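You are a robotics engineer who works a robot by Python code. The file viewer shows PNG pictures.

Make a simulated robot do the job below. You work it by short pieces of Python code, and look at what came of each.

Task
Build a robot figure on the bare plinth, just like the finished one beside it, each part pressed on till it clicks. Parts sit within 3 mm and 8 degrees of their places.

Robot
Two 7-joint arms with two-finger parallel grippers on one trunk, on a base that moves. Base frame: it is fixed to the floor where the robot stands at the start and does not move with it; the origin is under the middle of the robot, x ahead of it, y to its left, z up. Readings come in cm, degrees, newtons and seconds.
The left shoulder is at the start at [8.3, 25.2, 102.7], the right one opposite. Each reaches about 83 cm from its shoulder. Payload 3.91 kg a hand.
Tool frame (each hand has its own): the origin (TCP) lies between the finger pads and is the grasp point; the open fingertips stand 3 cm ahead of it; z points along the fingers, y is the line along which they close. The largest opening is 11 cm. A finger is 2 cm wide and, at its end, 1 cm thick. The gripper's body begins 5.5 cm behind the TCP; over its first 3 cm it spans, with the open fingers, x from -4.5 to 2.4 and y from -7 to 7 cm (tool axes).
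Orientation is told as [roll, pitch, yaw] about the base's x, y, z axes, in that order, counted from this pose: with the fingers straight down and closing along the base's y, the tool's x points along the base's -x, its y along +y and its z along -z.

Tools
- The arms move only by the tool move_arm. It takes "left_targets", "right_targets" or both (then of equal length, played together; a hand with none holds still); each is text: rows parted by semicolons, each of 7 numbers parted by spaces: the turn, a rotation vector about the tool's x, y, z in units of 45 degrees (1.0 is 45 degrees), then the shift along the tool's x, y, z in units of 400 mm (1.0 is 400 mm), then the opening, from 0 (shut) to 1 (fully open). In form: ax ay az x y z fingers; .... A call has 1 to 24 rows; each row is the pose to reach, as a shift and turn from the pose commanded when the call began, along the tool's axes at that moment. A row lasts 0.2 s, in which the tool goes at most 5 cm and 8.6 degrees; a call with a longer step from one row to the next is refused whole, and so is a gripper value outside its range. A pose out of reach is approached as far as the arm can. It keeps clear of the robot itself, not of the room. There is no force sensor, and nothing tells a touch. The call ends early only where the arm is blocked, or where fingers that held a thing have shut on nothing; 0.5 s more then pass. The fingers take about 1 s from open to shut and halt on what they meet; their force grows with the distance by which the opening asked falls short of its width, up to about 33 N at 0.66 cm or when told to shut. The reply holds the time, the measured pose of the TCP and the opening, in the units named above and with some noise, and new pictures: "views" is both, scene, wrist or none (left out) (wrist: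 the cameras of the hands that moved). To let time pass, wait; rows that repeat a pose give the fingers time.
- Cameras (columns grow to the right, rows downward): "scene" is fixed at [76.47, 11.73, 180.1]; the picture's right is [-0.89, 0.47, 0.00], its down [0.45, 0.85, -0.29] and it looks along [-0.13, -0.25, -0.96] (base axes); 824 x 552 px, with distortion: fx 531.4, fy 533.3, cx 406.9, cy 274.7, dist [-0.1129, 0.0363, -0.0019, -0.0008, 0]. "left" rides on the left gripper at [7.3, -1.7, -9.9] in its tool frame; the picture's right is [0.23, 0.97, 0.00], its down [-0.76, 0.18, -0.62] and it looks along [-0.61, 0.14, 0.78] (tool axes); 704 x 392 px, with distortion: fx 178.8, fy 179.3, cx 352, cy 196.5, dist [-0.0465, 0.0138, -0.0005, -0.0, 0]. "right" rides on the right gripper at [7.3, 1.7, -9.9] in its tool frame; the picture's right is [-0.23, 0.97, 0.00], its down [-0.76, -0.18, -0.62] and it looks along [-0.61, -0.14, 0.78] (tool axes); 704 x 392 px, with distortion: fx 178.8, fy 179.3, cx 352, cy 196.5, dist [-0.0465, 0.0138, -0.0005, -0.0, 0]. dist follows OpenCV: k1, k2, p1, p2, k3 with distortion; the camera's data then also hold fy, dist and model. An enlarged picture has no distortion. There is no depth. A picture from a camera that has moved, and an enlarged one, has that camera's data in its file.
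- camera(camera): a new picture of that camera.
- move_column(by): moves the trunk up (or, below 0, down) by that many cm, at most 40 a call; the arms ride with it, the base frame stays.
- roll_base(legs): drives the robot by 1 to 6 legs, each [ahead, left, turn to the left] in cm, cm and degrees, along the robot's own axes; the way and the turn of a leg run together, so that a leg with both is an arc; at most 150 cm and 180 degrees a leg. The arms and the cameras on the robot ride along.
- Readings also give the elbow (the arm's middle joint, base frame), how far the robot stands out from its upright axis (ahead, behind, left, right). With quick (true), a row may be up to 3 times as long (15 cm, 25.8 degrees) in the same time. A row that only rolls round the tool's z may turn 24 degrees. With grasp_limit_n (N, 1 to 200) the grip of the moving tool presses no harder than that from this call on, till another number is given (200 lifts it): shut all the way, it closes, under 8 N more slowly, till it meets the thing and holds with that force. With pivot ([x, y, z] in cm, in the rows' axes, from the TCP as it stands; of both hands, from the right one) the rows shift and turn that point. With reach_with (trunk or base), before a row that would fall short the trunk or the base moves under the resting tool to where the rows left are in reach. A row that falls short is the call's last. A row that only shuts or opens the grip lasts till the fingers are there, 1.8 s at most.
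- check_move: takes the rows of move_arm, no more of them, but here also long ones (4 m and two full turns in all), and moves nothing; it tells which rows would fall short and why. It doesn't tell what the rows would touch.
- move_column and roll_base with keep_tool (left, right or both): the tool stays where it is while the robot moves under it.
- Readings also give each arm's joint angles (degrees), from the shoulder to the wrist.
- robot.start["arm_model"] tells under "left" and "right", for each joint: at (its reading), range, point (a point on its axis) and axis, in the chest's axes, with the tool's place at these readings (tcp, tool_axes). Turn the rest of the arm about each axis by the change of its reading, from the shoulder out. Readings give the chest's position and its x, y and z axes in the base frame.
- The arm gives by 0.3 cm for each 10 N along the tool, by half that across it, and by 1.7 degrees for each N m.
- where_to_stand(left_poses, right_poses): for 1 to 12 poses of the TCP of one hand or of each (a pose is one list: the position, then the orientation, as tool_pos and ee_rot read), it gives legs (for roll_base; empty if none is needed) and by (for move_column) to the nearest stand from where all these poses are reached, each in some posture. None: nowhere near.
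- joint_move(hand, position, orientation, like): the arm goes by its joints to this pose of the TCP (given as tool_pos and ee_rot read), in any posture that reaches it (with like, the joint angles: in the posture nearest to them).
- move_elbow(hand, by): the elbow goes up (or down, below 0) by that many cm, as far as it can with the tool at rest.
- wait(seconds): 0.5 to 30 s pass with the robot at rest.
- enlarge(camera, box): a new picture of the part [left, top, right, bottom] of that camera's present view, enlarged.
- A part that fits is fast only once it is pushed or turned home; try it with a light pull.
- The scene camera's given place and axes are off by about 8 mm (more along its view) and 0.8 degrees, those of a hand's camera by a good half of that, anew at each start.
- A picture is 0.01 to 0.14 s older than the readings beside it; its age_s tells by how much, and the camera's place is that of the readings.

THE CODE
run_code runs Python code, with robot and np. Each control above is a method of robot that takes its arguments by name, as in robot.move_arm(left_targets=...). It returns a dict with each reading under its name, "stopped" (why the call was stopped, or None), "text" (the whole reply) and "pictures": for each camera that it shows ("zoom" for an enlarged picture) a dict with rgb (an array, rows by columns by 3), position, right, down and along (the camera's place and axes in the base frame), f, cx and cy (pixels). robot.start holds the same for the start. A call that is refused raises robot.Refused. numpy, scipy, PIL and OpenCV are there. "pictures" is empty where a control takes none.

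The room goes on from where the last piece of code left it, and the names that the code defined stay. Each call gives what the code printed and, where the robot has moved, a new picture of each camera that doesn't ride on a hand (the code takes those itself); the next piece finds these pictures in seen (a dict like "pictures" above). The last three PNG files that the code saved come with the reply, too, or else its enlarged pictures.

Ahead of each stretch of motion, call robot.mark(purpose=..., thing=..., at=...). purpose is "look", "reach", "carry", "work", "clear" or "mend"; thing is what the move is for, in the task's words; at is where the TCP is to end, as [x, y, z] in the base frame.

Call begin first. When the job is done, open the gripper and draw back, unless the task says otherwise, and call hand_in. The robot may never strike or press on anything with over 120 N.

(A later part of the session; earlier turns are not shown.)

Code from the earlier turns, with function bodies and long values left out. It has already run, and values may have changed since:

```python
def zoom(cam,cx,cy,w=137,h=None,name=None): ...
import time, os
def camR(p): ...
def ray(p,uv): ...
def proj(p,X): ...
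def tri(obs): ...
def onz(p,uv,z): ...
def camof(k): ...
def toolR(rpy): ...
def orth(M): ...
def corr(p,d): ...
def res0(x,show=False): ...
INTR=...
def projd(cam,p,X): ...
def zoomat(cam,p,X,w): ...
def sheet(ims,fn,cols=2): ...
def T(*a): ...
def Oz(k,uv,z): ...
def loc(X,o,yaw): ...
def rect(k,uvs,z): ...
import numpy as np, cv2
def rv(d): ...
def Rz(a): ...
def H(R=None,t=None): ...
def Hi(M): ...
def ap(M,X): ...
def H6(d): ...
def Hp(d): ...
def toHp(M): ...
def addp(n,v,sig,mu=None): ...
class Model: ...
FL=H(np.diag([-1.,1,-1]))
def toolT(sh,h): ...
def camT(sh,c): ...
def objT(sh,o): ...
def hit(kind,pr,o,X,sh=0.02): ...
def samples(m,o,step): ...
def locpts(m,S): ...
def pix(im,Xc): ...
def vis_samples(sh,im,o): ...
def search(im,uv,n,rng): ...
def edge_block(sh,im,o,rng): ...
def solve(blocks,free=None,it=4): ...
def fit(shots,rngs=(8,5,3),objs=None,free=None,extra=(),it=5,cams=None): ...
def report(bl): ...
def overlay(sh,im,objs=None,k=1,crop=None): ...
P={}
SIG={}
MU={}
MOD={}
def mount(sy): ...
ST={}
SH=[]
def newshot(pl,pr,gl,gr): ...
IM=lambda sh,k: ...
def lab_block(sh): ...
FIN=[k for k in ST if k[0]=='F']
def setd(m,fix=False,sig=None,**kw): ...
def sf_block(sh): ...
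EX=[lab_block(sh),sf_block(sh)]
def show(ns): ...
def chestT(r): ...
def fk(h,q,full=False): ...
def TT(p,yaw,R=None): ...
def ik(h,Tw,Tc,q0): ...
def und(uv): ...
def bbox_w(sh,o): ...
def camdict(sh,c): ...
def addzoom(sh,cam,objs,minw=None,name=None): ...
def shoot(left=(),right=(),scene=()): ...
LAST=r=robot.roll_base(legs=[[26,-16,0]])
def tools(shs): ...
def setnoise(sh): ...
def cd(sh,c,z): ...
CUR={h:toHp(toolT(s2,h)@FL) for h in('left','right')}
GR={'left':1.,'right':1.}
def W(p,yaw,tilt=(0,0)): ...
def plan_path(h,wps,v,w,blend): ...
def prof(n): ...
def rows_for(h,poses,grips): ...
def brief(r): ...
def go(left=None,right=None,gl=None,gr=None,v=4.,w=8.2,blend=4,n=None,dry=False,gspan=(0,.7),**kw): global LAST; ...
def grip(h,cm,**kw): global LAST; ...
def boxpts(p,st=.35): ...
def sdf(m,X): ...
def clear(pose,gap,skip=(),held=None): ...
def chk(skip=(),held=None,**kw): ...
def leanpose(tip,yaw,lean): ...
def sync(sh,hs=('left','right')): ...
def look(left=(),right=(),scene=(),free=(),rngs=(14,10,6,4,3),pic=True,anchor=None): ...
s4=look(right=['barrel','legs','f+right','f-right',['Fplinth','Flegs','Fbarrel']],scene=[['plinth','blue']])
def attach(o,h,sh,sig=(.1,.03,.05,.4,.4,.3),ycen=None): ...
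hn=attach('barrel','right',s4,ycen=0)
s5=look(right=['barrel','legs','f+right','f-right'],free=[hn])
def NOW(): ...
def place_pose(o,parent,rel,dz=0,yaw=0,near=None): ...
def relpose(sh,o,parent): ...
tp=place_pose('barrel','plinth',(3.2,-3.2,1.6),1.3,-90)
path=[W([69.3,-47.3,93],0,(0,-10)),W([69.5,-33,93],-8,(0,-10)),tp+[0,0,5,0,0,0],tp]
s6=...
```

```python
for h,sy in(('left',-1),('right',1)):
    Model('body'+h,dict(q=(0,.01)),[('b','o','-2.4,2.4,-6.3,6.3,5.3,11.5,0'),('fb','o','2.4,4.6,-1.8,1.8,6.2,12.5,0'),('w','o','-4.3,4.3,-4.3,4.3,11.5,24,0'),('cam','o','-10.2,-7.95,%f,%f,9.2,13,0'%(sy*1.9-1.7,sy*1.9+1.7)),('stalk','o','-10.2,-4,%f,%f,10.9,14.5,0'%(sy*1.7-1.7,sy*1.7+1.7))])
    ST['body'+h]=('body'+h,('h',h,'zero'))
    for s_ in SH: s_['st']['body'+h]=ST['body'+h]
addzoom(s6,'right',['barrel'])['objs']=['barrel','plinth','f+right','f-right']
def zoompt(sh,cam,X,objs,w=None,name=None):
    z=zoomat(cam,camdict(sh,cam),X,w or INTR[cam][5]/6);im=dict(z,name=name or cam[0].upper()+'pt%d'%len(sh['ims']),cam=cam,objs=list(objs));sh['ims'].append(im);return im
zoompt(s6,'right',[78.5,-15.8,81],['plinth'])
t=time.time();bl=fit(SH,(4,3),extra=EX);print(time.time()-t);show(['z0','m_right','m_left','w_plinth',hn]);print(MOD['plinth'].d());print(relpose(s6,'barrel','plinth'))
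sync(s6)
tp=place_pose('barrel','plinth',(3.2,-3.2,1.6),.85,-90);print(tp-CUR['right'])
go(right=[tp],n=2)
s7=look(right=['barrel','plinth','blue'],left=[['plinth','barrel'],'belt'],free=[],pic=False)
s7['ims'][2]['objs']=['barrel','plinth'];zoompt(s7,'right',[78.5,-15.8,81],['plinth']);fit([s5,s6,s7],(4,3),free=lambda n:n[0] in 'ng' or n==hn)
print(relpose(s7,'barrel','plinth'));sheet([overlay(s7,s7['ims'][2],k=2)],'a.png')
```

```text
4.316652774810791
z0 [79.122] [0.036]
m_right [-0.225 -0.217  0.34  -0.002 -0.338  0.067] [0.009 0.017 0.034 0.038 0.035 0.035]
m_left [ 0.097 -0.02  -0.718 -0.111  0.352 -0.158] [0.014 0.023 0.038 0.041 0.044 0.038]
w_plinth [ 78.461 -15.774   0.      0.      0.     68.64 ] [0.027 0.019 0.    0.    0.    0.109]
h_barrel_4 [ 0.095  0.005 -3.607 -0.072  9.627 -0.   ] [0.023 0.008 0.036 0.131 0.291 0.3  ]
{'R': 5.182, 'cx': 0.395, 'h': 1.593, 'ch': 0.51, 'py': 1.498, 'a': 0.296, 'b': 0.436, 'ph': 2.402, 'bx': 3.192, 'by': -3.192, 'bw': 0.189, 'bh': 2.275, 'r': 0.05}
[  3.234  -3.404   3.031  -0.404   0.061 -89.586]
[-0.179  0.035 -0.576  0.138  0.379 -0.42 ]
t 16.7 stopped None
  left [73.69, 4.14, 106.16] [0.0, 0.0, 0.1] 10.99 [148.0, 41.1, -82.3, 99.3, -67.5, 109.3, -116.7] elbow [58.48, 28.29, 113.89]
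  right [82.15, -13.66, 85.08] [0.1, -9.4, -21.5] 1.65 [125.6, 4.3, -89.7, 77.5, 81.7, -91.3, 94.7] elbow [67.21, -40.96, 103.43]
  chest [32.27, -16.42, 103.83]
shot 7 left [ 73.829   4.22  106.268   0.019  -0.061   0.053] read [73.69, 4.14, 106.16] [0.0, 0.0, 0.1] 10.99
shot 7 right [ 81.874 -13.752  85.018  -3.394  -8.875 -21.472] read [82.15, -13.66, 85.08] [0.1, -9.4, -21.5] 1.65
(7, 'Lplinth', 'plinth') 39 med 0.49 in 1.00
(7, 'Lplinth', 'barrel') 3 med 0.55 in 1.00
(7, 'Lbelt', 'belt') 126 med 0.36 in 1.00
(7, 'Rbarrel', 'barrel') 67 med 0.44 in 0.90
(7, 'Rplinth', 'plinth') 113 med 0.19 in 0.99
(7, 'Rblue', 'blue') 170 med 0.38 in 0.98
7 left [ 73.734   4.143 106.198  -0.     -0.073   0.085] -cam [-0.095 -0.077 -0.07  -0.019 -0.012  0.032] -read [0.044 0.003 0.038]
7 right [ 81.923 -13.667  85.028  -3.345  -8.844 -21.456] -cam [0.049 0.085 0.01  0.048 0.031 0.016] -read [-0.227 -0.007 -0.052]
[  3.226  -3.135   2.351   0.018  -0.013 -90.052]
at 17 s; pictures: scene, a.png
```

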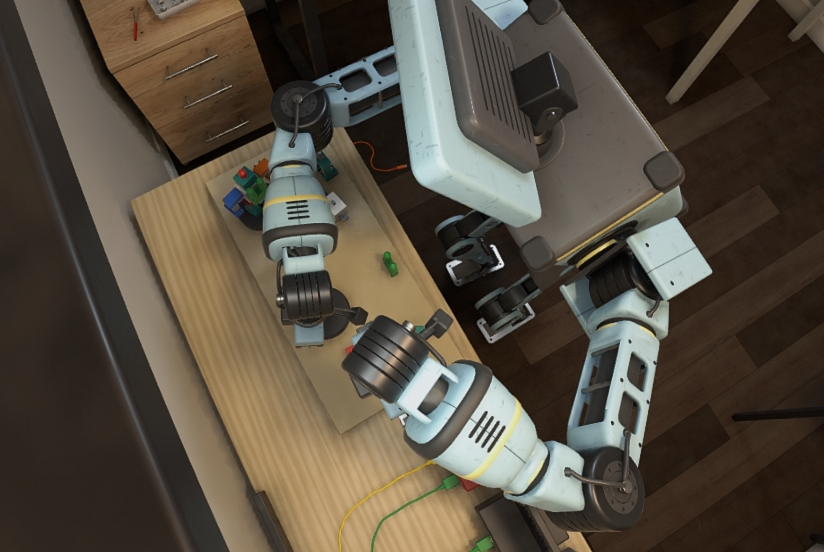

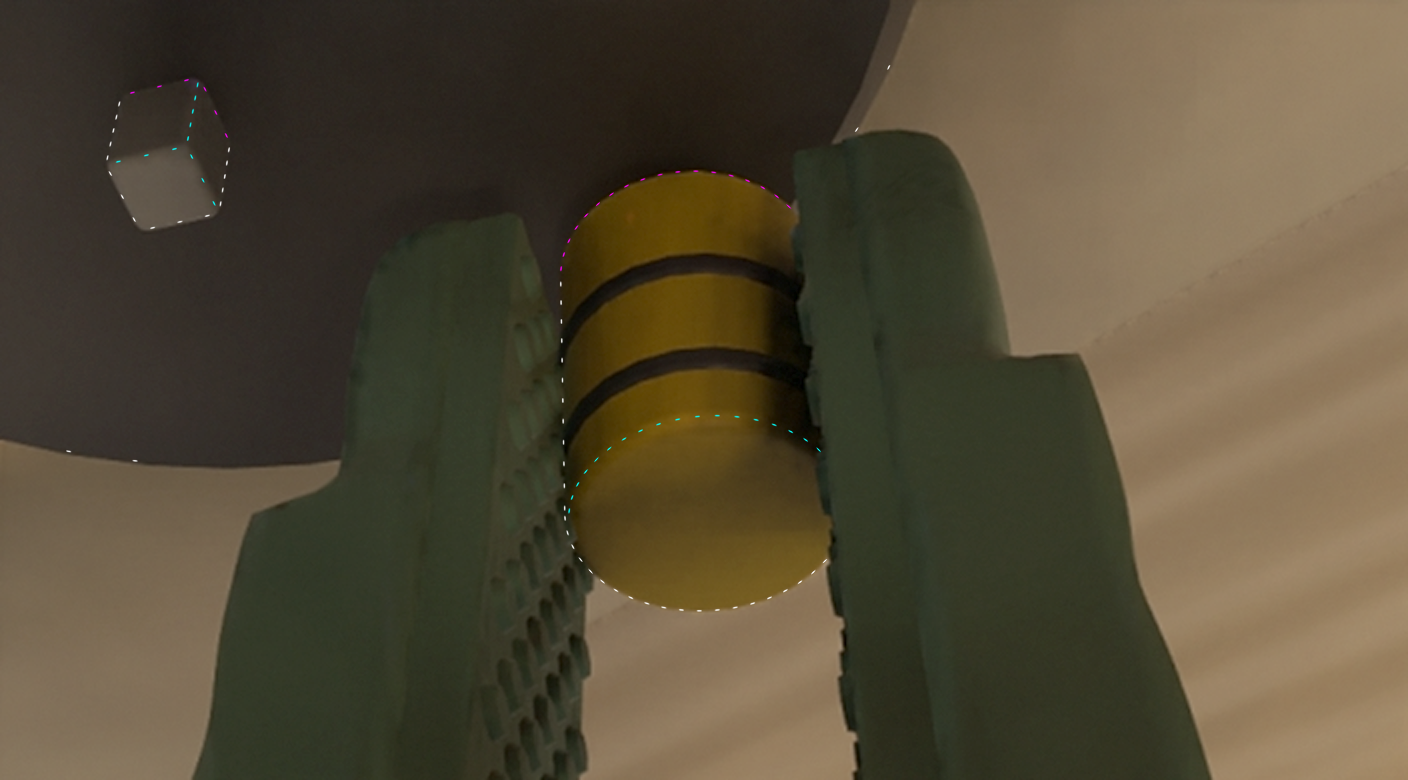

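```python
def setnoise(sh):
    for h in('left','right'):
        n='n_%s_%s'%(sh['id'],h);SIG[n][:]=[.09,.09,.09,.06,.06,.06]
        d=sh['T'][h][:3,:3].T@(np.array(sh['read'][h+'_tool_pos'])-sh['T'][h][:3,3]);MU[n][:3]=.55*d
for s_ in SH: setnoise(s_)
sync(s7,['right'])
robot.mark(purpose='work',thing='press the barrel onto its peg',at=place_pose('barrel','plinth',(3.2,-3.2,1.6),0,-90)[:3].round(1).tolist())
go(right=[place_pose('barrel','plinth',(3.2,-3.19,1.6),d,-90) for d in(.68,0)],v=.2,blend=.03)
def look2(spec,free=(),rngs=(14,10,6,4,3),pic=None,k=1):
    s=shoot();setnoise(s)
    for h in('left','right'): P['n_%s_%s'%(s['id'],h)][:]=MU['n_%s_%s'%(s['id'],h)]
    for sp in spec:
        im=addzoom(s,sp[0],sp[1],name=sp[0][0].upper()+str(len(s['ims'])))
        if len(sp)>2: im['objs']=list(dict.fromkeys(im['objs']+list(sp[2])))
    bl=fit([s],rngs,free=lambda n:n[0] in 'ng' or n in free);report(bl);tools([s]);show(free)
    if pic is not None: sheet([overlay(s,s['ims'][i],k=k) for i in pic],'a.png',2 if k==1 else 1)
    return s
def rehold(o,sig=(.03,.01,.06,.15,.6,.1)):
    h,n=ST[o][1][1:];n2='h_%s_%d'%(o,len(SH));addp(n2,P[n],sig);ST[o]=(o,('h',h,n2));return n2
hn=rehold('barrel')
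spec=[('right','barrel',['plinth']),('right','plinth'),('right','blue'),('left','plinth',['barrel','belt'])]
s8=look2(spec,[hn],pic=[0,1,3]);print(relpose(s8,'barrel','plinth'),CUR['right'])
```

```text
t 18.1 stopped None
  left [73.66, 4.13, 106.16] [0.0, 0.0, 0.1] 10.99 [148.0, 41.1, -82.3, 99.3, -67.5, 109.3, -116.7] elbow [58.48, 28.29, 113.89]
  right [81.86, -13.74, 84.57] [0.2, -9.8, -21.6] 1.65 [125.1, 4.4, -90.0, 77.9, 81.0, -90.9, 95.1] elbow [67.31, -41.17, 103.04]
  chest [32.24, -16.43, 103.83]
shot 8 left [ 73.655   4.242 106.144   0.021  -0.029  -0.011] read [73.66, 4.13, 106.16] [0.0, 0.0, 0.1] 10.99
shot 8 right [ 81.736 -13.665  84.449  -3.437  -9.233 -21.634] read [81.86, -13.74, 84.57] [0.2, -9.8, -21.6] 1.65
(8, 'R0', 'barrel') 67 med 0.33 in 0.90
(8, 'R0', 'plinth') 35 med 0.69 in 0.94
(8, 'R1', 'plinth') 113 med 0.34 in 0.99
(8, 'R2', 'blue') 158 med 0.42 in 0.98
(8, 'L3', 'plinth') 36 med 0.68 in 0.94
(8, 'L3', 'barrel') 3 med 0.83 in 1.00
(8, 'L3', 'belt') 104 med 0.19 in 1.00
8 left [ 73.754   4.13  106.155   0.002  -0.049   0.057] -cam [ 0.098 -0.112  0.011 -0.018 -0.02   0.067] -read [ 0.094 -0.    -0.005]
8 right [ 81.918 -13.711  84.55   -3.457  -9.214 -21.666] -cam [ 0.182 -0.046  0.102 -0.019  0.018 -0.032] -read [ 0.058  0.029 -0.02 ]
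h_barrel_8 [ 0.091  0.003 -3.592 -0.078  9.23  -0.   ] [0.017 0.006 0.026 0.136 0.406 0.1  ]
[  3.192  -3.172   1.905  -0.61   -0.108 -90.298] [ 81.955 -13.714  84.261  -3.384  -8.862 -21.36 ]
at 18 s; pictures: scene, a.png
```

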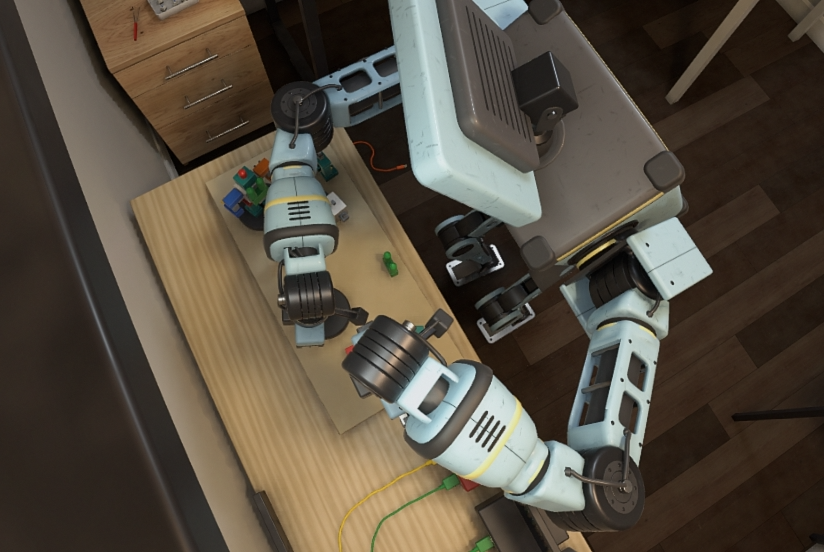

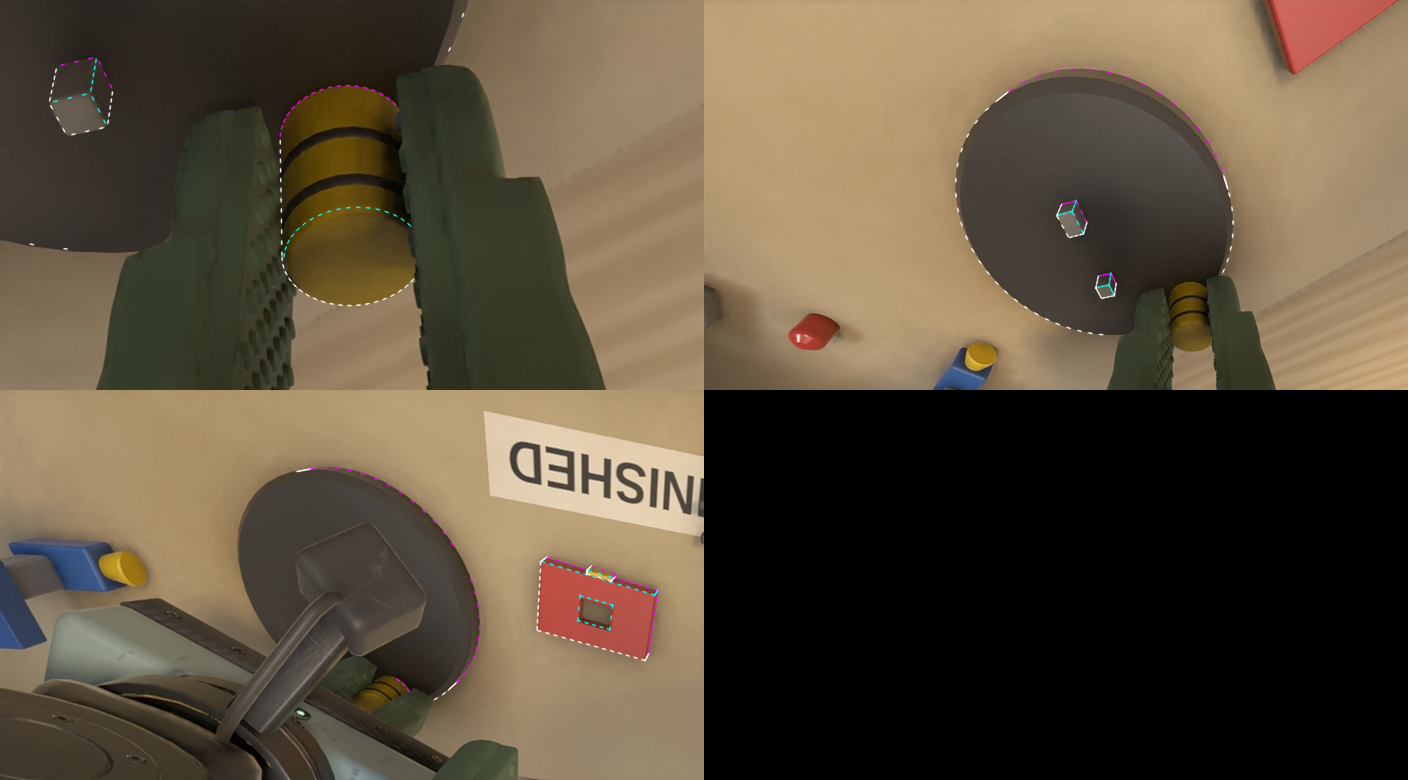

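```python
go(right=[CUR['right']-[0,0,.55,0,0,0]],n=3)
hn=rehold('barrel')
s9=look2(spec,[hn],pic=[0,3]);print(relpose(s9,'barrel','plinth'),CUR['right'])
```

```text
t 18.9 stopped None
  left [73.73, 4.17, 106.21] [0.0, 0.0, 0.1] 10.99 [148.0, 41.1, -82.3, 99.3, -67.5, 109.3, -116.7] elbow [58.48, 28.29, 113.89]
  right [81.87, -13.69, 84.31] [0.3, -9.8, -21.6] 1.65 [124.8, 4.5, -90.1, 78.0, 80.7, -90.7, 95.0] elbow [67.35, -41.33, 102.8]
  chest [32.21, -16.41, 103.84]
shot 9 left [ 73.628   4.272 106.156   0.008  -0.047   0.005] read [73.73, 4.17, 106.21] [0.0, 0.0, 0.1] 10.99
shot 9 right [ 81.692 -13.611  84.278  -3.333  -9.206 -21.376] read [81.87, -13.69, 84.31] [0.3, -9.8, -21.6] 1.65
(9, 'R0', 'barrel') 68 med 0.37 in 0.90
(9, 'R0', 'plinth') 36 med 0.91 in 0.92
(9, 'R1', 'plinth') 111 med 0.39 in 1.00
(9, 'R2', 'blue') 150 med 0.60 in 0.99
(9, 'L3', 'plinth') 36 med 0.70 in 0.94
(9, 'L3', 'barrel') 3 med 0.75 in 1.00
(9, 'L3', 'belt') 105 med 0.21 in 1.00
9 left [ 73.734   4.144 106.164  -0.009  -0.057   0.064] -cam [ 0.106 -0.128  0.008 -0.017 -0.01   0.059] -read [ 0.004 -0.026 -0.046]
9 right [ 81.91  -13.71   84.279  -3.378  -9.198 -21.57 ] -cam [ 0.218 -0.099  0.002 -0.045  0.008 -0.193] -read [ 0.04  -0.02  -0.031]
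h_barrel_9 [ 0.096  0.004 -3.591 -0.11   8.988 -0.   ] [0.017 0.006 0.026 0.136 0.396 0.1  ]
[  3.195  -3.166   1.635  -0.808  -0.127 -90.201] [ 81.955 -13.714  83.711  -3.384  -8.862 -21.36 ]
at 19 s; pictures: scene, a.png
```

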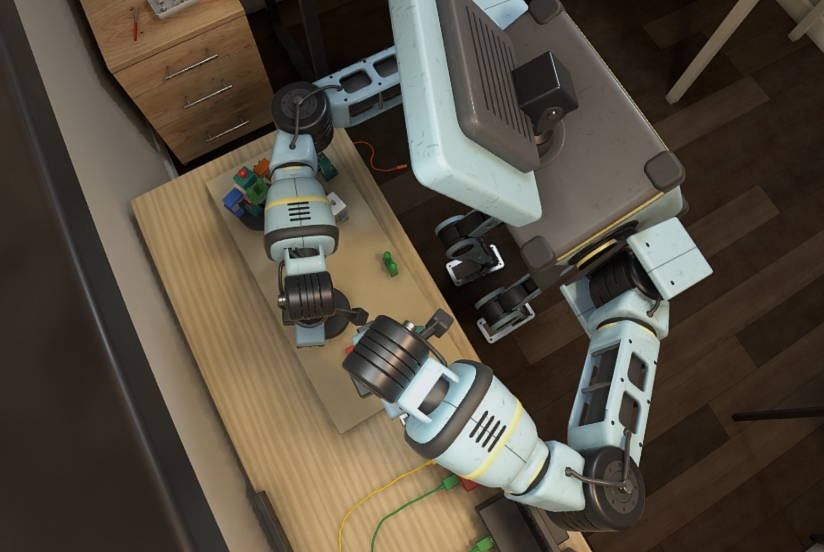

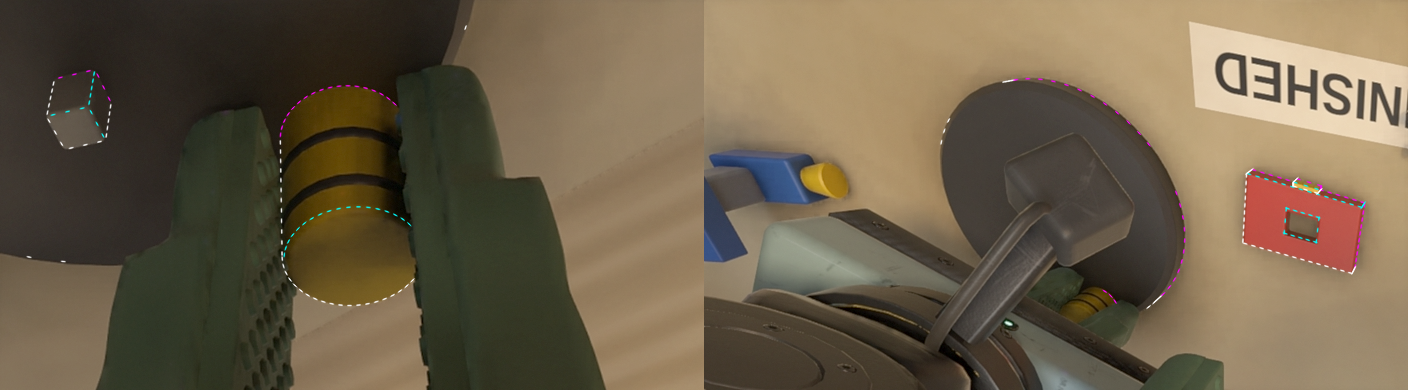

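```python
robot.mark(purpose='work',thing='light pull on the barrel',at=[81.9,-13.7,84.5])
c=CUR['right'].copy();c[2]=84.279+.2
go(right=[c],n=3)
hn=rehold('barrel')
s10=look2(spec,[hn],pic=[0,3]);print(relpose(s10,'barrel','plinth'),CUR['right'])
```

```text
t 20.1 stopped None
  left [73.76, 4.13, 106.07] [0.0, 0.0, 0.1] 10.99 [148.1, 41.1, -82.3, 99.3, -67.5, 109.3, -116.7] elbow [58.48, 28.29, 113.89]
  right [81.86, -13.84, 84.47] [0.0, -9.5, -21.6] 1.65 [124.9, 4.6, -89.8, 78.0, 81.1, -91.1, 94.9] elbow [67.54, -41.27, 103.0]
  chest [32.27, -16.42, 103.83]
shot 10 left [ 73.684   4.261 106.143   0.012  -0.021  -0.007] read [73.76, 4.13, 106.07] [0.0, 0.0, 0.1] 10.99
shot 10 right [ 81.784 -13.773  84.503  -3.368  -8.849 -21.427] read [81.86, -13.84, 84.47] [0.0, -9.5, -21.6] 1.65
(10, 'R0', 'barrel') 68 med 0.30 in 0.90
(10, 'R0', 'plinth') 14 med 1.24 in 0.86
(10, 'R1', 'plinth') 112 med 1.27 in 0.78
(10, 'R2', 'blue') 155 med 0.83 in 0.97
(10, 'L3', 'plinth') 37 med 1.50 in 0.70
(10, 'L3', 'barrel') 3 med 0.52 in 1.00
(10, 'L3', 'belt') 105 med 0.22 in 1.00
10 left [ 73.816   4.128 106.076   0.001  -0.039   0.062] -cam [ 0.132 -0.133 -0.068 -0.012 -0.018  0.069] -read [ 0.056 -0.002  0.006]
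10 right [ 81.884 -13.742  84.456  -3.446  -8.857 -21.635] -cam [ 0.1    0.032 -0.047 -0.078 -0.008 -0.208] -read [ 0.024  0.098 -0.014]
h_barrel_10 [ 0.095  0.006 -3.586 -0.136  8.845 -0.   ] [0.017 0.006 0.025 0.136 0.395 0.1  ]
[  3.146  -3.133   1.812  -0.658   0.077 -90.282] [ 81.955 -13.714  84.479  -3.384  -8.862 -21.36 ]
at 20 s; pictures: scene, a.png
```

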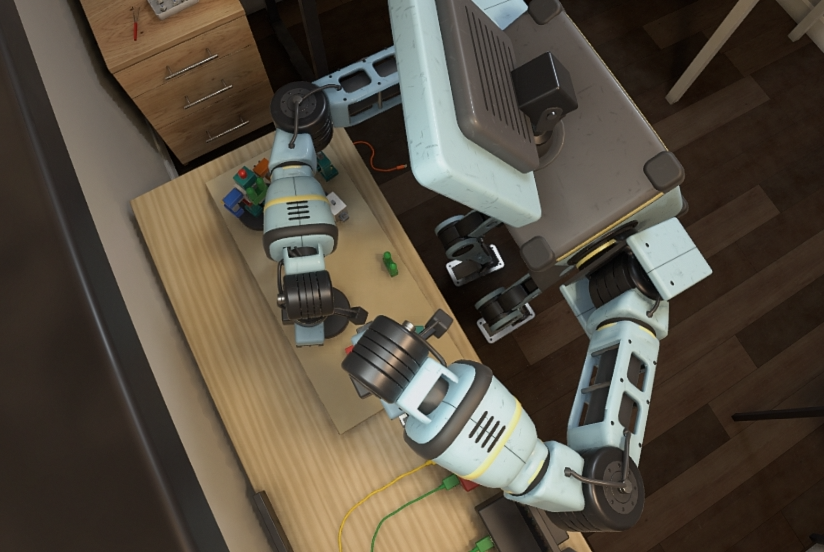

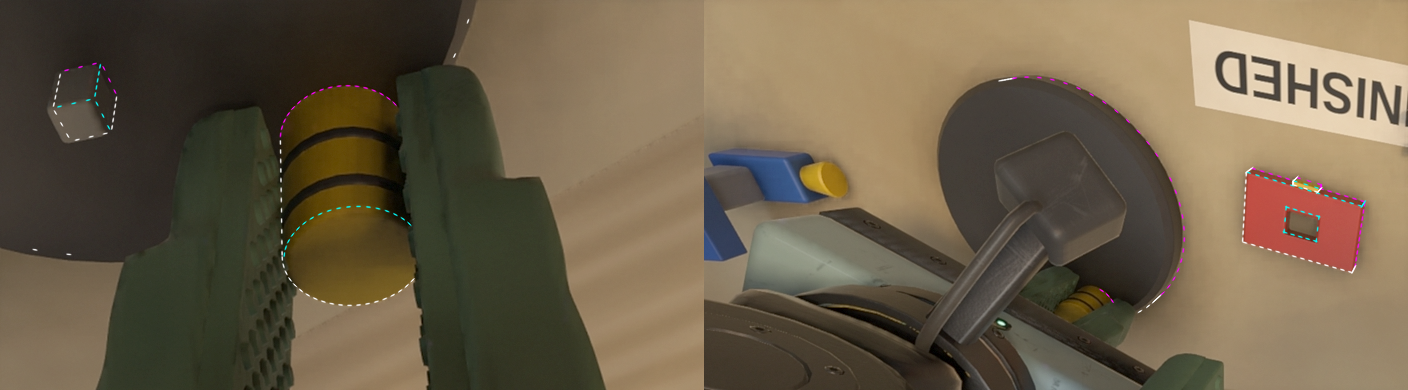

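```python
def replinth(sig=(.1,.1,0,0,0,1),sh=None):
    n=ST['plinth'][1][1];n2='w_plinth_%d'%(len(SH) if sh is None else sh['id']);v=P[n].copy();v[2:5]=0;addp(n2,v,sig);ST['plinth']=('plinth',('w',n2))
    if sh is not None: sh['st']['plinth']=ST['plinth']
    return n2
pn=replinth((.15,.15,.15,1.5,1.5,1),s10)
report(fit([s10],(8,5,3),free=lambda n:n[0] in 'ng' or n in(hn,pn)));show([pn,hn]);print(relpose(s10,'barrel','plinth'))
```

```text
(10, 'R0', 'barrel') 68 med 0.27 in 0.90
(10, 'R0', 'plinth') 36 med 0.67 in 1.00
(10, 'R1', 'plinth') 112 med 0.35 in 0.99
(10, 'R2', 'blue') 156 med 0.32 in 0.98
(10, 'L3', 'plinth') 37 med 0.46 in 0.97
(10, 'L3', 'barrel') 3 med 0.41 in 1.00
(10, 'L3', 'belt') 108 med 0.19 in 1.00
w_plinth_10 [ 78.389 -15.864   0.086   0.258  -1.2    68.472] [0.017 0.03  0.026 0.261 0.288 0.346]
h_barrel_10 [ 0.093  0.005 -3.585 -0.139  8.848 -0.   ] [0.017 0.006 0.026 0.136 0.395 0.1  ]
[  3.18   -3.189   1.608   0.406   0.725 -89.891]
at 20 s; pictures: none, as the robot has not moved
```

```python
def release(h,z,cm):
    global LAST
    c=CUR[h].copy();c[2]=z
    LAST=r=robot.move_arm(**{h+'_targets':rows_for(h,[c,c],[GR[h],cm/11])});CUR[h]=c;GR[h]=cm/11;brief(r)
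def seat(o,parent,rel):
    addp('r_'+o,list(rel)+[0,0,0],[.02,.02,.02,.2,.2,.5]);ST[o]=(o,('c',parent,'r_'+o))
robot.mark(purpose='clear',thing='yellow barrel',at=[81.5,-13.7,90])
release('right',84.26,3.2)
seat('barrel','plinth',(3.2,-3.2,1.6));pn=replinth()
z0=P['z0'][0];b=P['w_legs'];gp=W([b[0],b[1],z0+7.0],b[5]-90)
path=[CUR['right']+[-.8,0,8.5,0,0,0],W([68,-30,94],60),gp+[0,0,8,0,0,0],gp]
chk(right=path,gr=5.2,gspan=(.25,.7),blend=3)
```

```text
t 20.8 stopped None
  left [73.75, 4.13, 106.07] [0.0, 0.0, 0.1] 10.99 [148.0, 41.1, -82.3, 99.3, -67.5, 109.3, -116.7] elbow [58.48, 28.29, 113.89]
  right [81.97, -13.91, 84.32] [0.1, -9.4, -21.7] 3.15 [124.8, 4.6, -89.8, 78.0, 81.0, -91.0, 94.9] elbow [67.54, -41.27, 103.0]
  chest [32.26, -16.41, 103.83]
right 20 rows [('barrel', (0.7, 0)), ('plinth', (1.21, 0)), ('legs', (1.58, 18)), ('Forange', (3.18, 19)), ('torso', (4.42, 19))]
hands apart 19.5
at 21 s; pictures: scene
```

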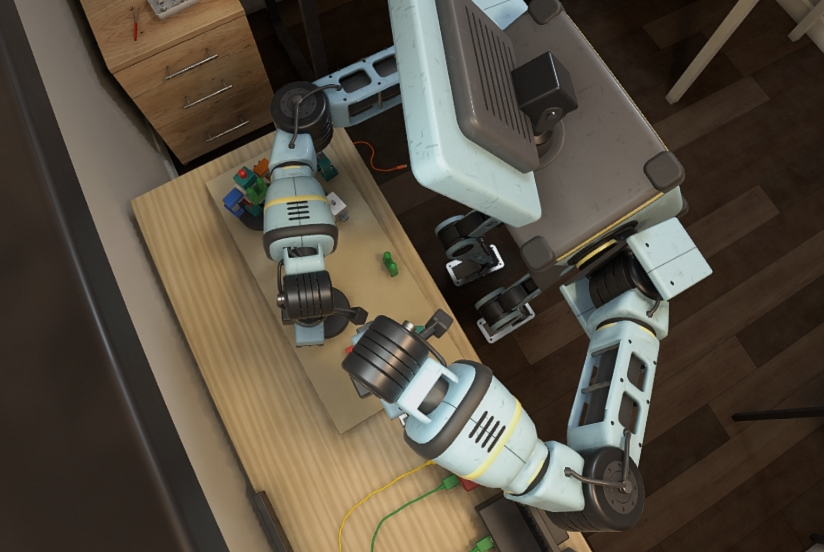

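```python
path=[CUR['right']+[-.8,0,8.5,0,0,0],W([68,-30,94],60),gp+[0,0,5.2,0,0,0]]
chk(right=path,gr=5.2,gspan=(.25,.7),blend=3)
robot.mark(purpose='reach',thing='legs',at=gp[:3].round(1).tolist())
go(right=path,gr=5.2,gspan=(.25,.7),blend=3)
s11=look2([('right','legs'),('right','torso',['lamp']),('right',FIN),('left','plinth',['barrel','belt']),('scene','plinth',['barrel','blue']),('scene',['legs','torso'])],[pn,'r_barrel'],pic=[0,2,3,4])
```

```text
right 19 rows [('barrel', (0.69, 0)), ('plinth', (1.16, 0)), ('legs', (2.52, 17)), ('Forange', (4.48, 17)), ('Ftorso', (6.2, 16))]
hands apart 19.5
t 25.1 stopped None
  left [73.75, 4.14, 106.06] [0.0, 0.0, 0.1] 10.99 [147.6, 41.2, -82.5, 99.5, -67.7, 109.0, -116.7] elbow [58.22, 28.49, 114.21]
  right [65.55, -43.47, 91.54] [0.1, 0.0, 101.3] 5.16 [124.6, 63.3, -75.1, 129.8, 100.2, -101.7, -33.6] elbow [51.37, -70.19, 103.88]
  chest [32.22, -16.52, 104.02]
shot 11 left [ 73.671   4.272 106.131   0.01   -0.009   0.005] read [73.75, 4.14, 106.06] [0.0, 0.0, 0.1] 10.99
shot 11 right [ 65.367 -43.539  91.569  -0.004   0.063 101.364] read [65.55, -43.47, 91.54] [0.1, 0.0, 101.3] 5.16
(11, 'R0', 'legs') 279 med 0.48 in 0.95
(11, 'R1', 'torso') 280 med 0.38 in 0.97
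(11, 'R2', 'Fplinth') 57 med 0.27 in 0.98
(11, 'R2', 'Flegs') 26 med 0.22 in 0.96
(11, 'R2', 'Fbelt') 47 med 0.99 in 0.91
(11, 'R2', 'Ftorso') 63 med 0.57 in 0.95
(11, 'R2', 'Fhead') 55 med 0.71 in 1.00
(11, 'R2', 'Flamp') 26 med 0.79 in 0.77
(11, 'R2', 'Fblue') 12 med 0.71 in 1.00
(11, 'R2', 'Forange') 106 med 0.53 in 0.95
(11, 'R2', 'Fpack') 53 med 0.57 in 0.98
(11, 'R2', 'Fbarrel') 28 med 0.49 in 1.00
(11, 'L3', 'plinth') 117 med 0.28 in 1.00
(11, 'L3', 'barrel') 41 med 0.21 in 0.90
(11, 'L3', 'belt') 107 med 0.20 in 1.00
(11, 'S4', 'plinth') 110 med 0.30 in 0.95
(11, 'S4', 'barrel') 73 med 0.23 in 0.93
(11, 'S4', 'blue') 8 med 1.06 in 1.00
(11, 'S5', 'legs') 292 med 0.35 in 0.96
(11, 'S5', 'torso') 326 med 0.24 in 0.97
11 left [ 73.761   4.161 106.19   -0.028  -0.028   0.053] -cam [ 0.09  -0.111  0.059 -0.038 -0.018  0.048] -read [0.011 0.021 0.13 ]
11 right [ 65.539 -43.492  91.507   0.079   0.137 101.333] -cam [ 0.171  0.047 -0.063  0.083  0.074 -0.032] -read [-0.011 -0.022 -0.033]
w_plinth_11 [ 78.388 -15.871   0.      0.      0.     67.991] [0.006 0.009 0.    0.    0.    0.253]
r_barrel [ 3.208 -3.211  1.597  0.028  0.021  0.   ] [0.014 0.013 0.019 0.187 0.188 0.5  ]
at 25 s; pictures: scene, a.png
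```

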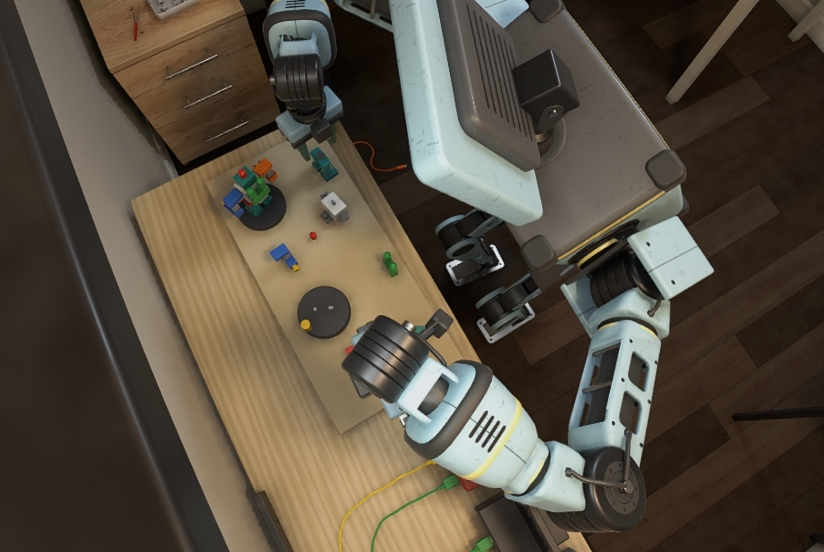

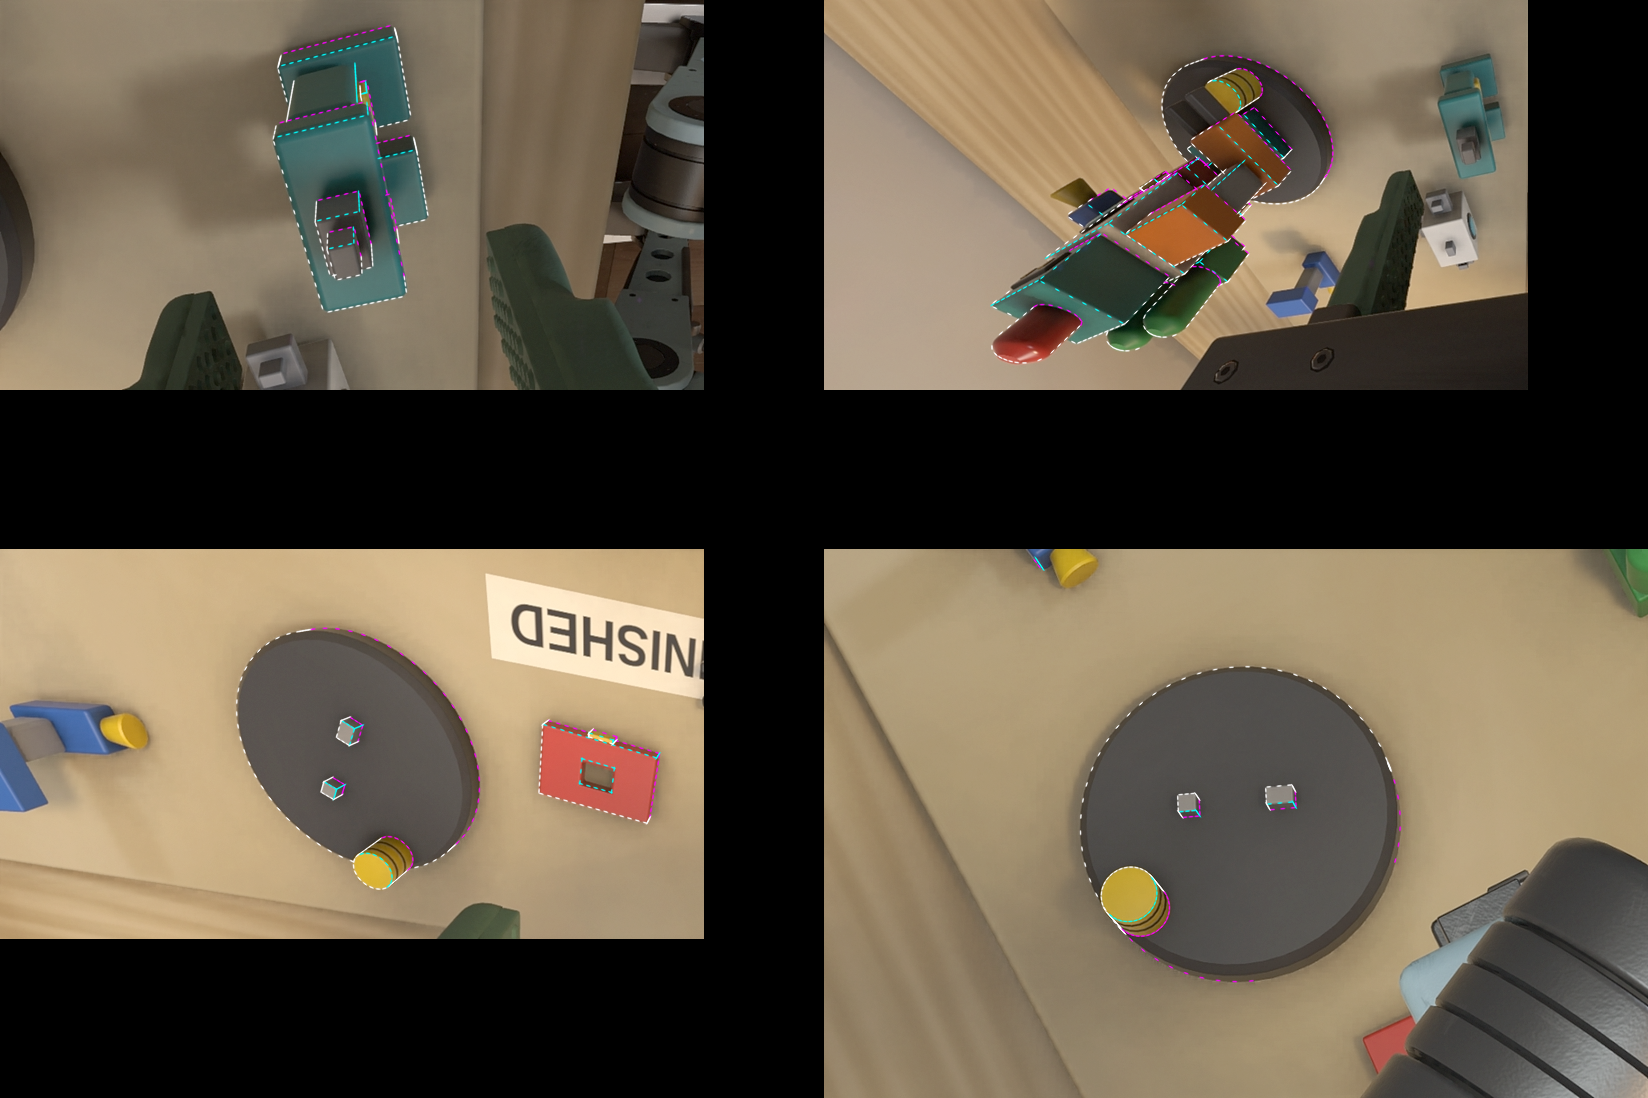

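```python
bl=fit([s_ for s_ in SH if s_['id'] not in(8,9,10)],(4,3),extra=EX);show(['z0','m_right','m_left','w_legs',pn])
z0=P['z0'][0];b=P['w_legs'];gp=W([b[0],b[1],z0+7.0],b[5]-90)
sync(s11);go(right=[gp],v=2.5)
s12=look2([('right','legs'),('right',FIN),('right','f+right'),('right','f-right')])
print(toHp(Hi(toolT(s12,'right')@FL)@objT(s12,'legs')[0]))
assert abs(toHp(Hi(toolT(s12,'right')@FL)@objT(s12,'legs')[0])[1])<.2
grip('right',0)
hn=attach('legs','right',s12,sig=(.04,.06,.03,.5,.3,.3),ycen=0)
s13=look2([('right','legs'),('right',FIN),('scene','legs')],[hn],pic=[0,2]);sync(s13,['right'])
tp=place_pose('legs','plinth',(0,0,1.6),1.3,near=-20);print(tp)
c=CUR['right'];path=[c+[0,0,8.5,0,0,0],W([69,-29,95],40),tp+[0,0,5,0,0,0],tp]
chk(right=path,held='legs',blend=2.5)
```

```text
z0 [79.119] [0.04]
m_right [-0.223 -0.224  0.342 -0.032 -0.347  0.104] [0.01  0.017 0.033 0.034 0.037 0.038]
m_left [ 0.107 -0.015 -0.741 -0.138  0.319 -0.144] [0.015 0.023 0.039 0.041 0.047 0.042]
w_legs [ 65.711 -43.661   0.      0.      0.    191.206] [0.032 0.027 0.    0.    0.    0.074]
w_plinth_11 [ 78.393 -15.873   0.      0.      0.     67.929] [0.03  0.026 0.    0.    0.    0.254]
t 26.4 stopped None
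  left [73.76, 4.14, 106.06] [0.0, 0.0, 0.1] 10.99 [147.6, 41.2, -82.5, 99.5, -67.7, 109.0, -116.7] elbow [58.22, 28.49, 114.21]
  right [65.87, -43.78, 86.01] [0.2, 0.1, 101.2] 5.16 [117.5, 64.5, -78.3, 130.8, 91.7, -96.4, -35.0] elbow [50.88, -70.25, 101.48]
  chest [32.23, -16.51, 104.01]
shot 12 left [ 73.693   4.262 106.132   0.014  -0.015  -0.005] read [73.76, 4.14, 106.06] [0.0, 0.0, 0.1] 10.99
shot 12 right [ 65.676 -43.76   86.083  -0.123   0.182 101.145] read [65.87, -43.78, 86.01] [0.2, 0.1, 101.2] 5.16
(12, 'R0', 'legs') 260 med 0.37 in 0.96
(12, 'R1', 'Fplinth') 44 med 0.37 in 0.93
(12, 'R1', 'Flegs') 27 med 0.43 in 0.96
(12, 'R1', 'Fbelt') 43 med 0.69 in 0.84
(12, 'R1', 'Ftorso') 47 med 0.48 in 1.00
(12, 'R1', 'Fhead') 28 med 0.48 in 1.00
(12, 'R1', 'Flamp') 7 med 0.75 in 1.00
(12, 'R1', 'Fblue') 7 med 0.57 in 0.86
(12, 'R1', 'Forange') 80 med 0.58 in 0.94
(12, 'R1', 'Fpack') 27 med 1.49 in 0.56
(12, 'R1', 'Fbarrel') 31 med 0.60 in 1.00
(12, 'R2', 'f+right') 31 med 1.20 in 0.97
(12, 'R3', 'f-right') 32 med 0.16 in 1.00
12 left [ 73.73    4.195 106.093   0.014  -0.015  -0.005] -cam [ 0.037 -0.067 -0.04   0.     0.     0.   ] -read [-0.03   0.055  0.033]
12 right [ 65.82  -43.768  86.015  -0.142   0.161 101.271] -cam [ 0.145 -0.007 -0.069 -0.019 -0.021  0.126] -read [-0.05   0.012  0.005]
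[ 0.139  0.064 -6.895 -0.185 -0.107 89.935]
t 27.1 stopped None
  left [73.75, 4.14, 106.06] [0.0, 0.0, 0.1] 10.99 [147.6, 41.2, -82.5, 99.5, -67.7, 109.0, -116.7] elbow [58.22, 28.49, 114.21]
  right [65.84, -43.79, 86.01] [0.2, 0.1, 101.2] 2.06 [117.5, 64.6, -78.2, 130.8, 91.7, -96.4, -35.0] elbow [51.01, -70.22, 101.51]
  chest [32.23, -16.51, 104.01]
before closing [ 0.139  0.064 -6.895 -0.185 -0.107 89.935]
shot 13 left [ 73.683   4.262 106.132   0.012  -0.015  -0.   ] read [73.75, 4.14, 106.06] [0.0, 0.0, 0.1] 10.99
shot 13 right [ 65.639 -43.779  86.084  -0.115   0.158 101.149] read [65.84, -43.79, 86.01] [0.2, 0.1, 101.2] 2.06
(13, 'R0', 'legs') 233 med 0.39 in 0.95
(13, 'R1', 'Fplinth') 44 med 0.25 in 0.93
(13, 'R1', 'Flegs') 29 med 0.59 in 0.90
(13, 'R1', 'Fbelt') 44 med 0.80 in 0.86
(13, 'R1', 'Ftorso') 47 med 0.53 in 0.98
(13, 'R1', 'Fhead') 28 med 0.50 in 1.00
(13, 'R1', 'Flamp') 7 med 1.18 in 1.00
(13, 'R1', 'Fblue') 7 med 0.60 in 0.86
(13, 'R1', 'Forange') 82 med 0.51 in 0.94
(13, 'R1', 'Fpack') 27 med 1.32 in 0.59
(13, 'R1', 'Fbarrel') 31 med 0.49 in 1.00
(13, 'S2', 'legs') 184 med 0.46 in 0.93
13 left [ 73.72    4.195 106.093   0.012  -0.015  -0.   ] -cam [ 0.037 -0.067 -0.04   0.     0.     0.   ] -read [-0.03   0.055  0.033]
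13 right [ 65.776 -43.758  86.034  -0.112   0.197 101.193] -cam [ 0.137  0.021 -0.05   0.003  0.039  0.044] -read [-0.064  0.032  0.024]
h_legs_12 [ 0.135  0.037 -6.863  0.401 -0.143 89.705] [0.012 0.009 0.015 0.091 0.137 0.166]
[ 78.288 -15.819  88.883  -0.319   0.282 -21.776]
right 20 rows [('barrel', (0.46, 19)), ('plinth', (0.5, 19)), ('torso', (3.12, 0)), ('Forange', (3.33, 0)), ('Ftorso', (5.64, 0))]
hands apart 20.5
at 27 s; pictures: scene, a.png
```

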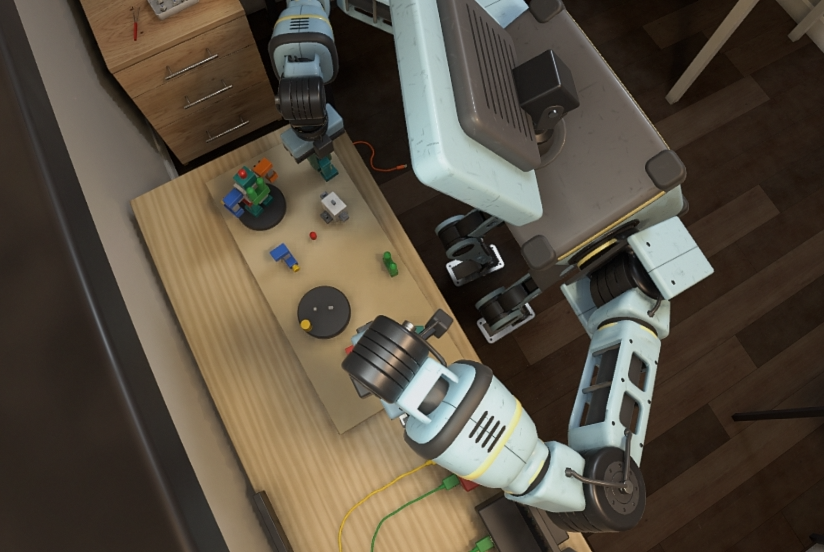

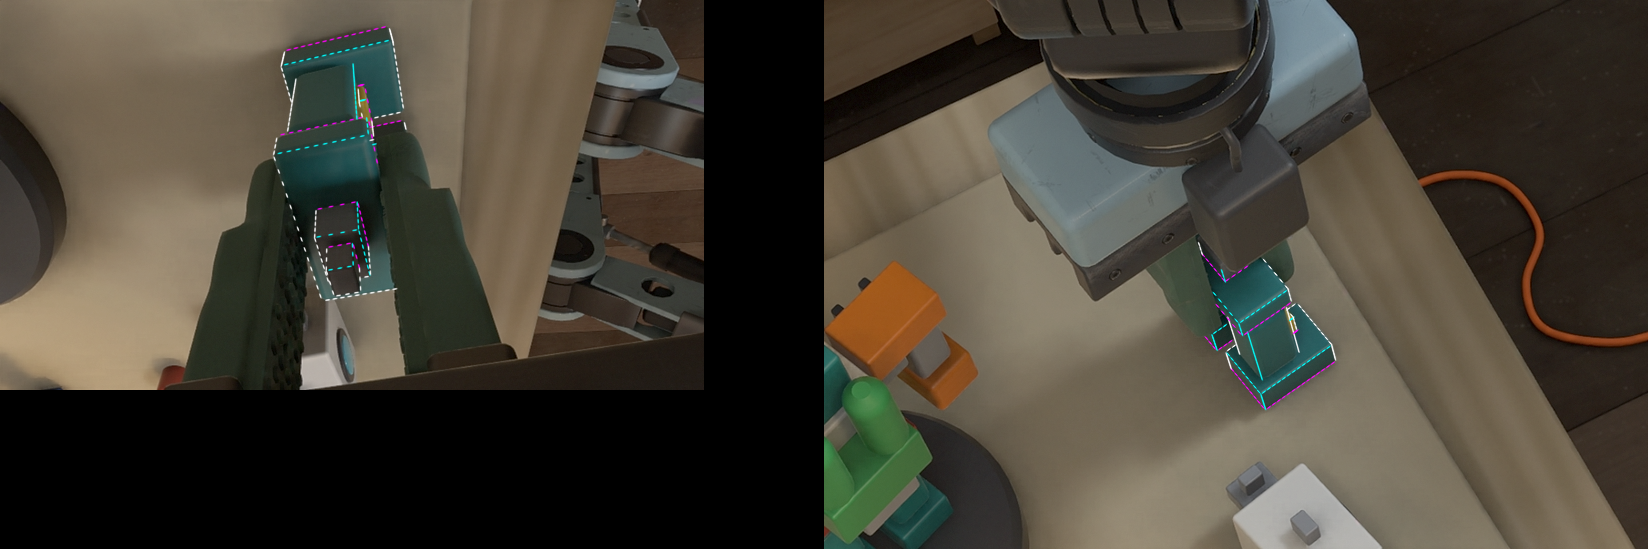

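```python
path=[c+[0,0,8.5,0,0,0],W([69,-29,95],40),tp+[-.8,-.4,5,0,0,0],tp]
robot.mark(purpose='carry',thing='legs',at=(tp[:3]-[0,0,1.3]).round(1).tolist())
go(right=path,blend=2.5)
hn=rehold('legs',(.03,.03,.03,.3,.3,.3))
spec=[('right','legs',['plinth','barrel']),('right','plinth',['barrel']),('right','blue'),('left',['plinth','legs'],['barrel','belt']),('scene','belt',['plinth','barrel'])]
s14=look2(spec,[hn],pic=[0,1,3,4]);print(relpose(s14,'legs','plinth'))
```

```text
t 31.5 stopped None
  left [73.74, 4.13, 106.07] [0.0, 0.0, 0.1] 10.99 [148.0, 41.1, -82.3, 99.3, -67.5, 109.3, -116.7] elbow [58.3, 28.58, 113.91]
  right [78.32, -15.83, 88.63] [-0.2, -0.1, -21.9] 2.06 [131.1, 10.0, -90.3, 83.7, 96.5, -91.8, 95.7] elbow [67.2, -44.49, 106.56]
  chest [32.28, -16.5, 103.75]
shot 14 left [ 73.674   4.262 106.133   0.018  -0.023  -0.005] read [73.74, 4.13, 106.07] [0.0, 0.0, 0.1] 10.99
shot 14 right [ 78.202 -15.866  88.756  -0.264  -0.054 -21.717] read [78.32, -15.83, 88.63] [-0.2, -0.1, -21.9] 2.06
(14, 'R0', 'legs') 232 med 0.46 in 0.98
(14, 'R0', 'plinth') 23 med 0.17 in 0.91
(14, 'R0', 'barrel') 27 med 0.59 in 0.93
(14, 'R1', 'plinth') 56 med 0.19 in 0.98
(14, 'R1', 'barrel') 25 med 0.58 in 0.96
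(14, 'R2', 'blue') 171 med 0.51 in 0.99
(14, 'L3', 'plinth') 50 med 0.23 in 1.00
(14, 'L3', 'legs') 186 med 0.34 in 0.95
(14, 'L3', 'barrel') 41 med 0.23 in 0.90
(14, 'L3', 'belt') 107 med 0.25 in 0.99
(14, 'S4', 'plinth') 21 med 0.61 in 1.00
(14, 'S4', 'barrel') 22 med 0.45 in 0.86
14 left [ 73.777   4.172 106.183  -0.009  -0.03    0.028] -cam [ 0.103 -0.09   0.049 -0.027 -0.007  0.033] -read [0.037 0.042 0.113]
14 right [ 78.347 -15.85   88.763  -0.257  -0.064 -21.78 ] -cam [ 0.145  0.016  0.007  0.007 -0.009 -0.064] -read [ 0.027 -0.02   0.133]
h_legs_14 [ 0.132  0.04  -6.858  0.407 -0.091 89.889] [0.012 0.009 0.019 0.088 0.135 0.167]
[ 0.019 -0.099  2.786 -0.245 -0.193  0.181]
at 32 s; pictures: scene, a.png
```

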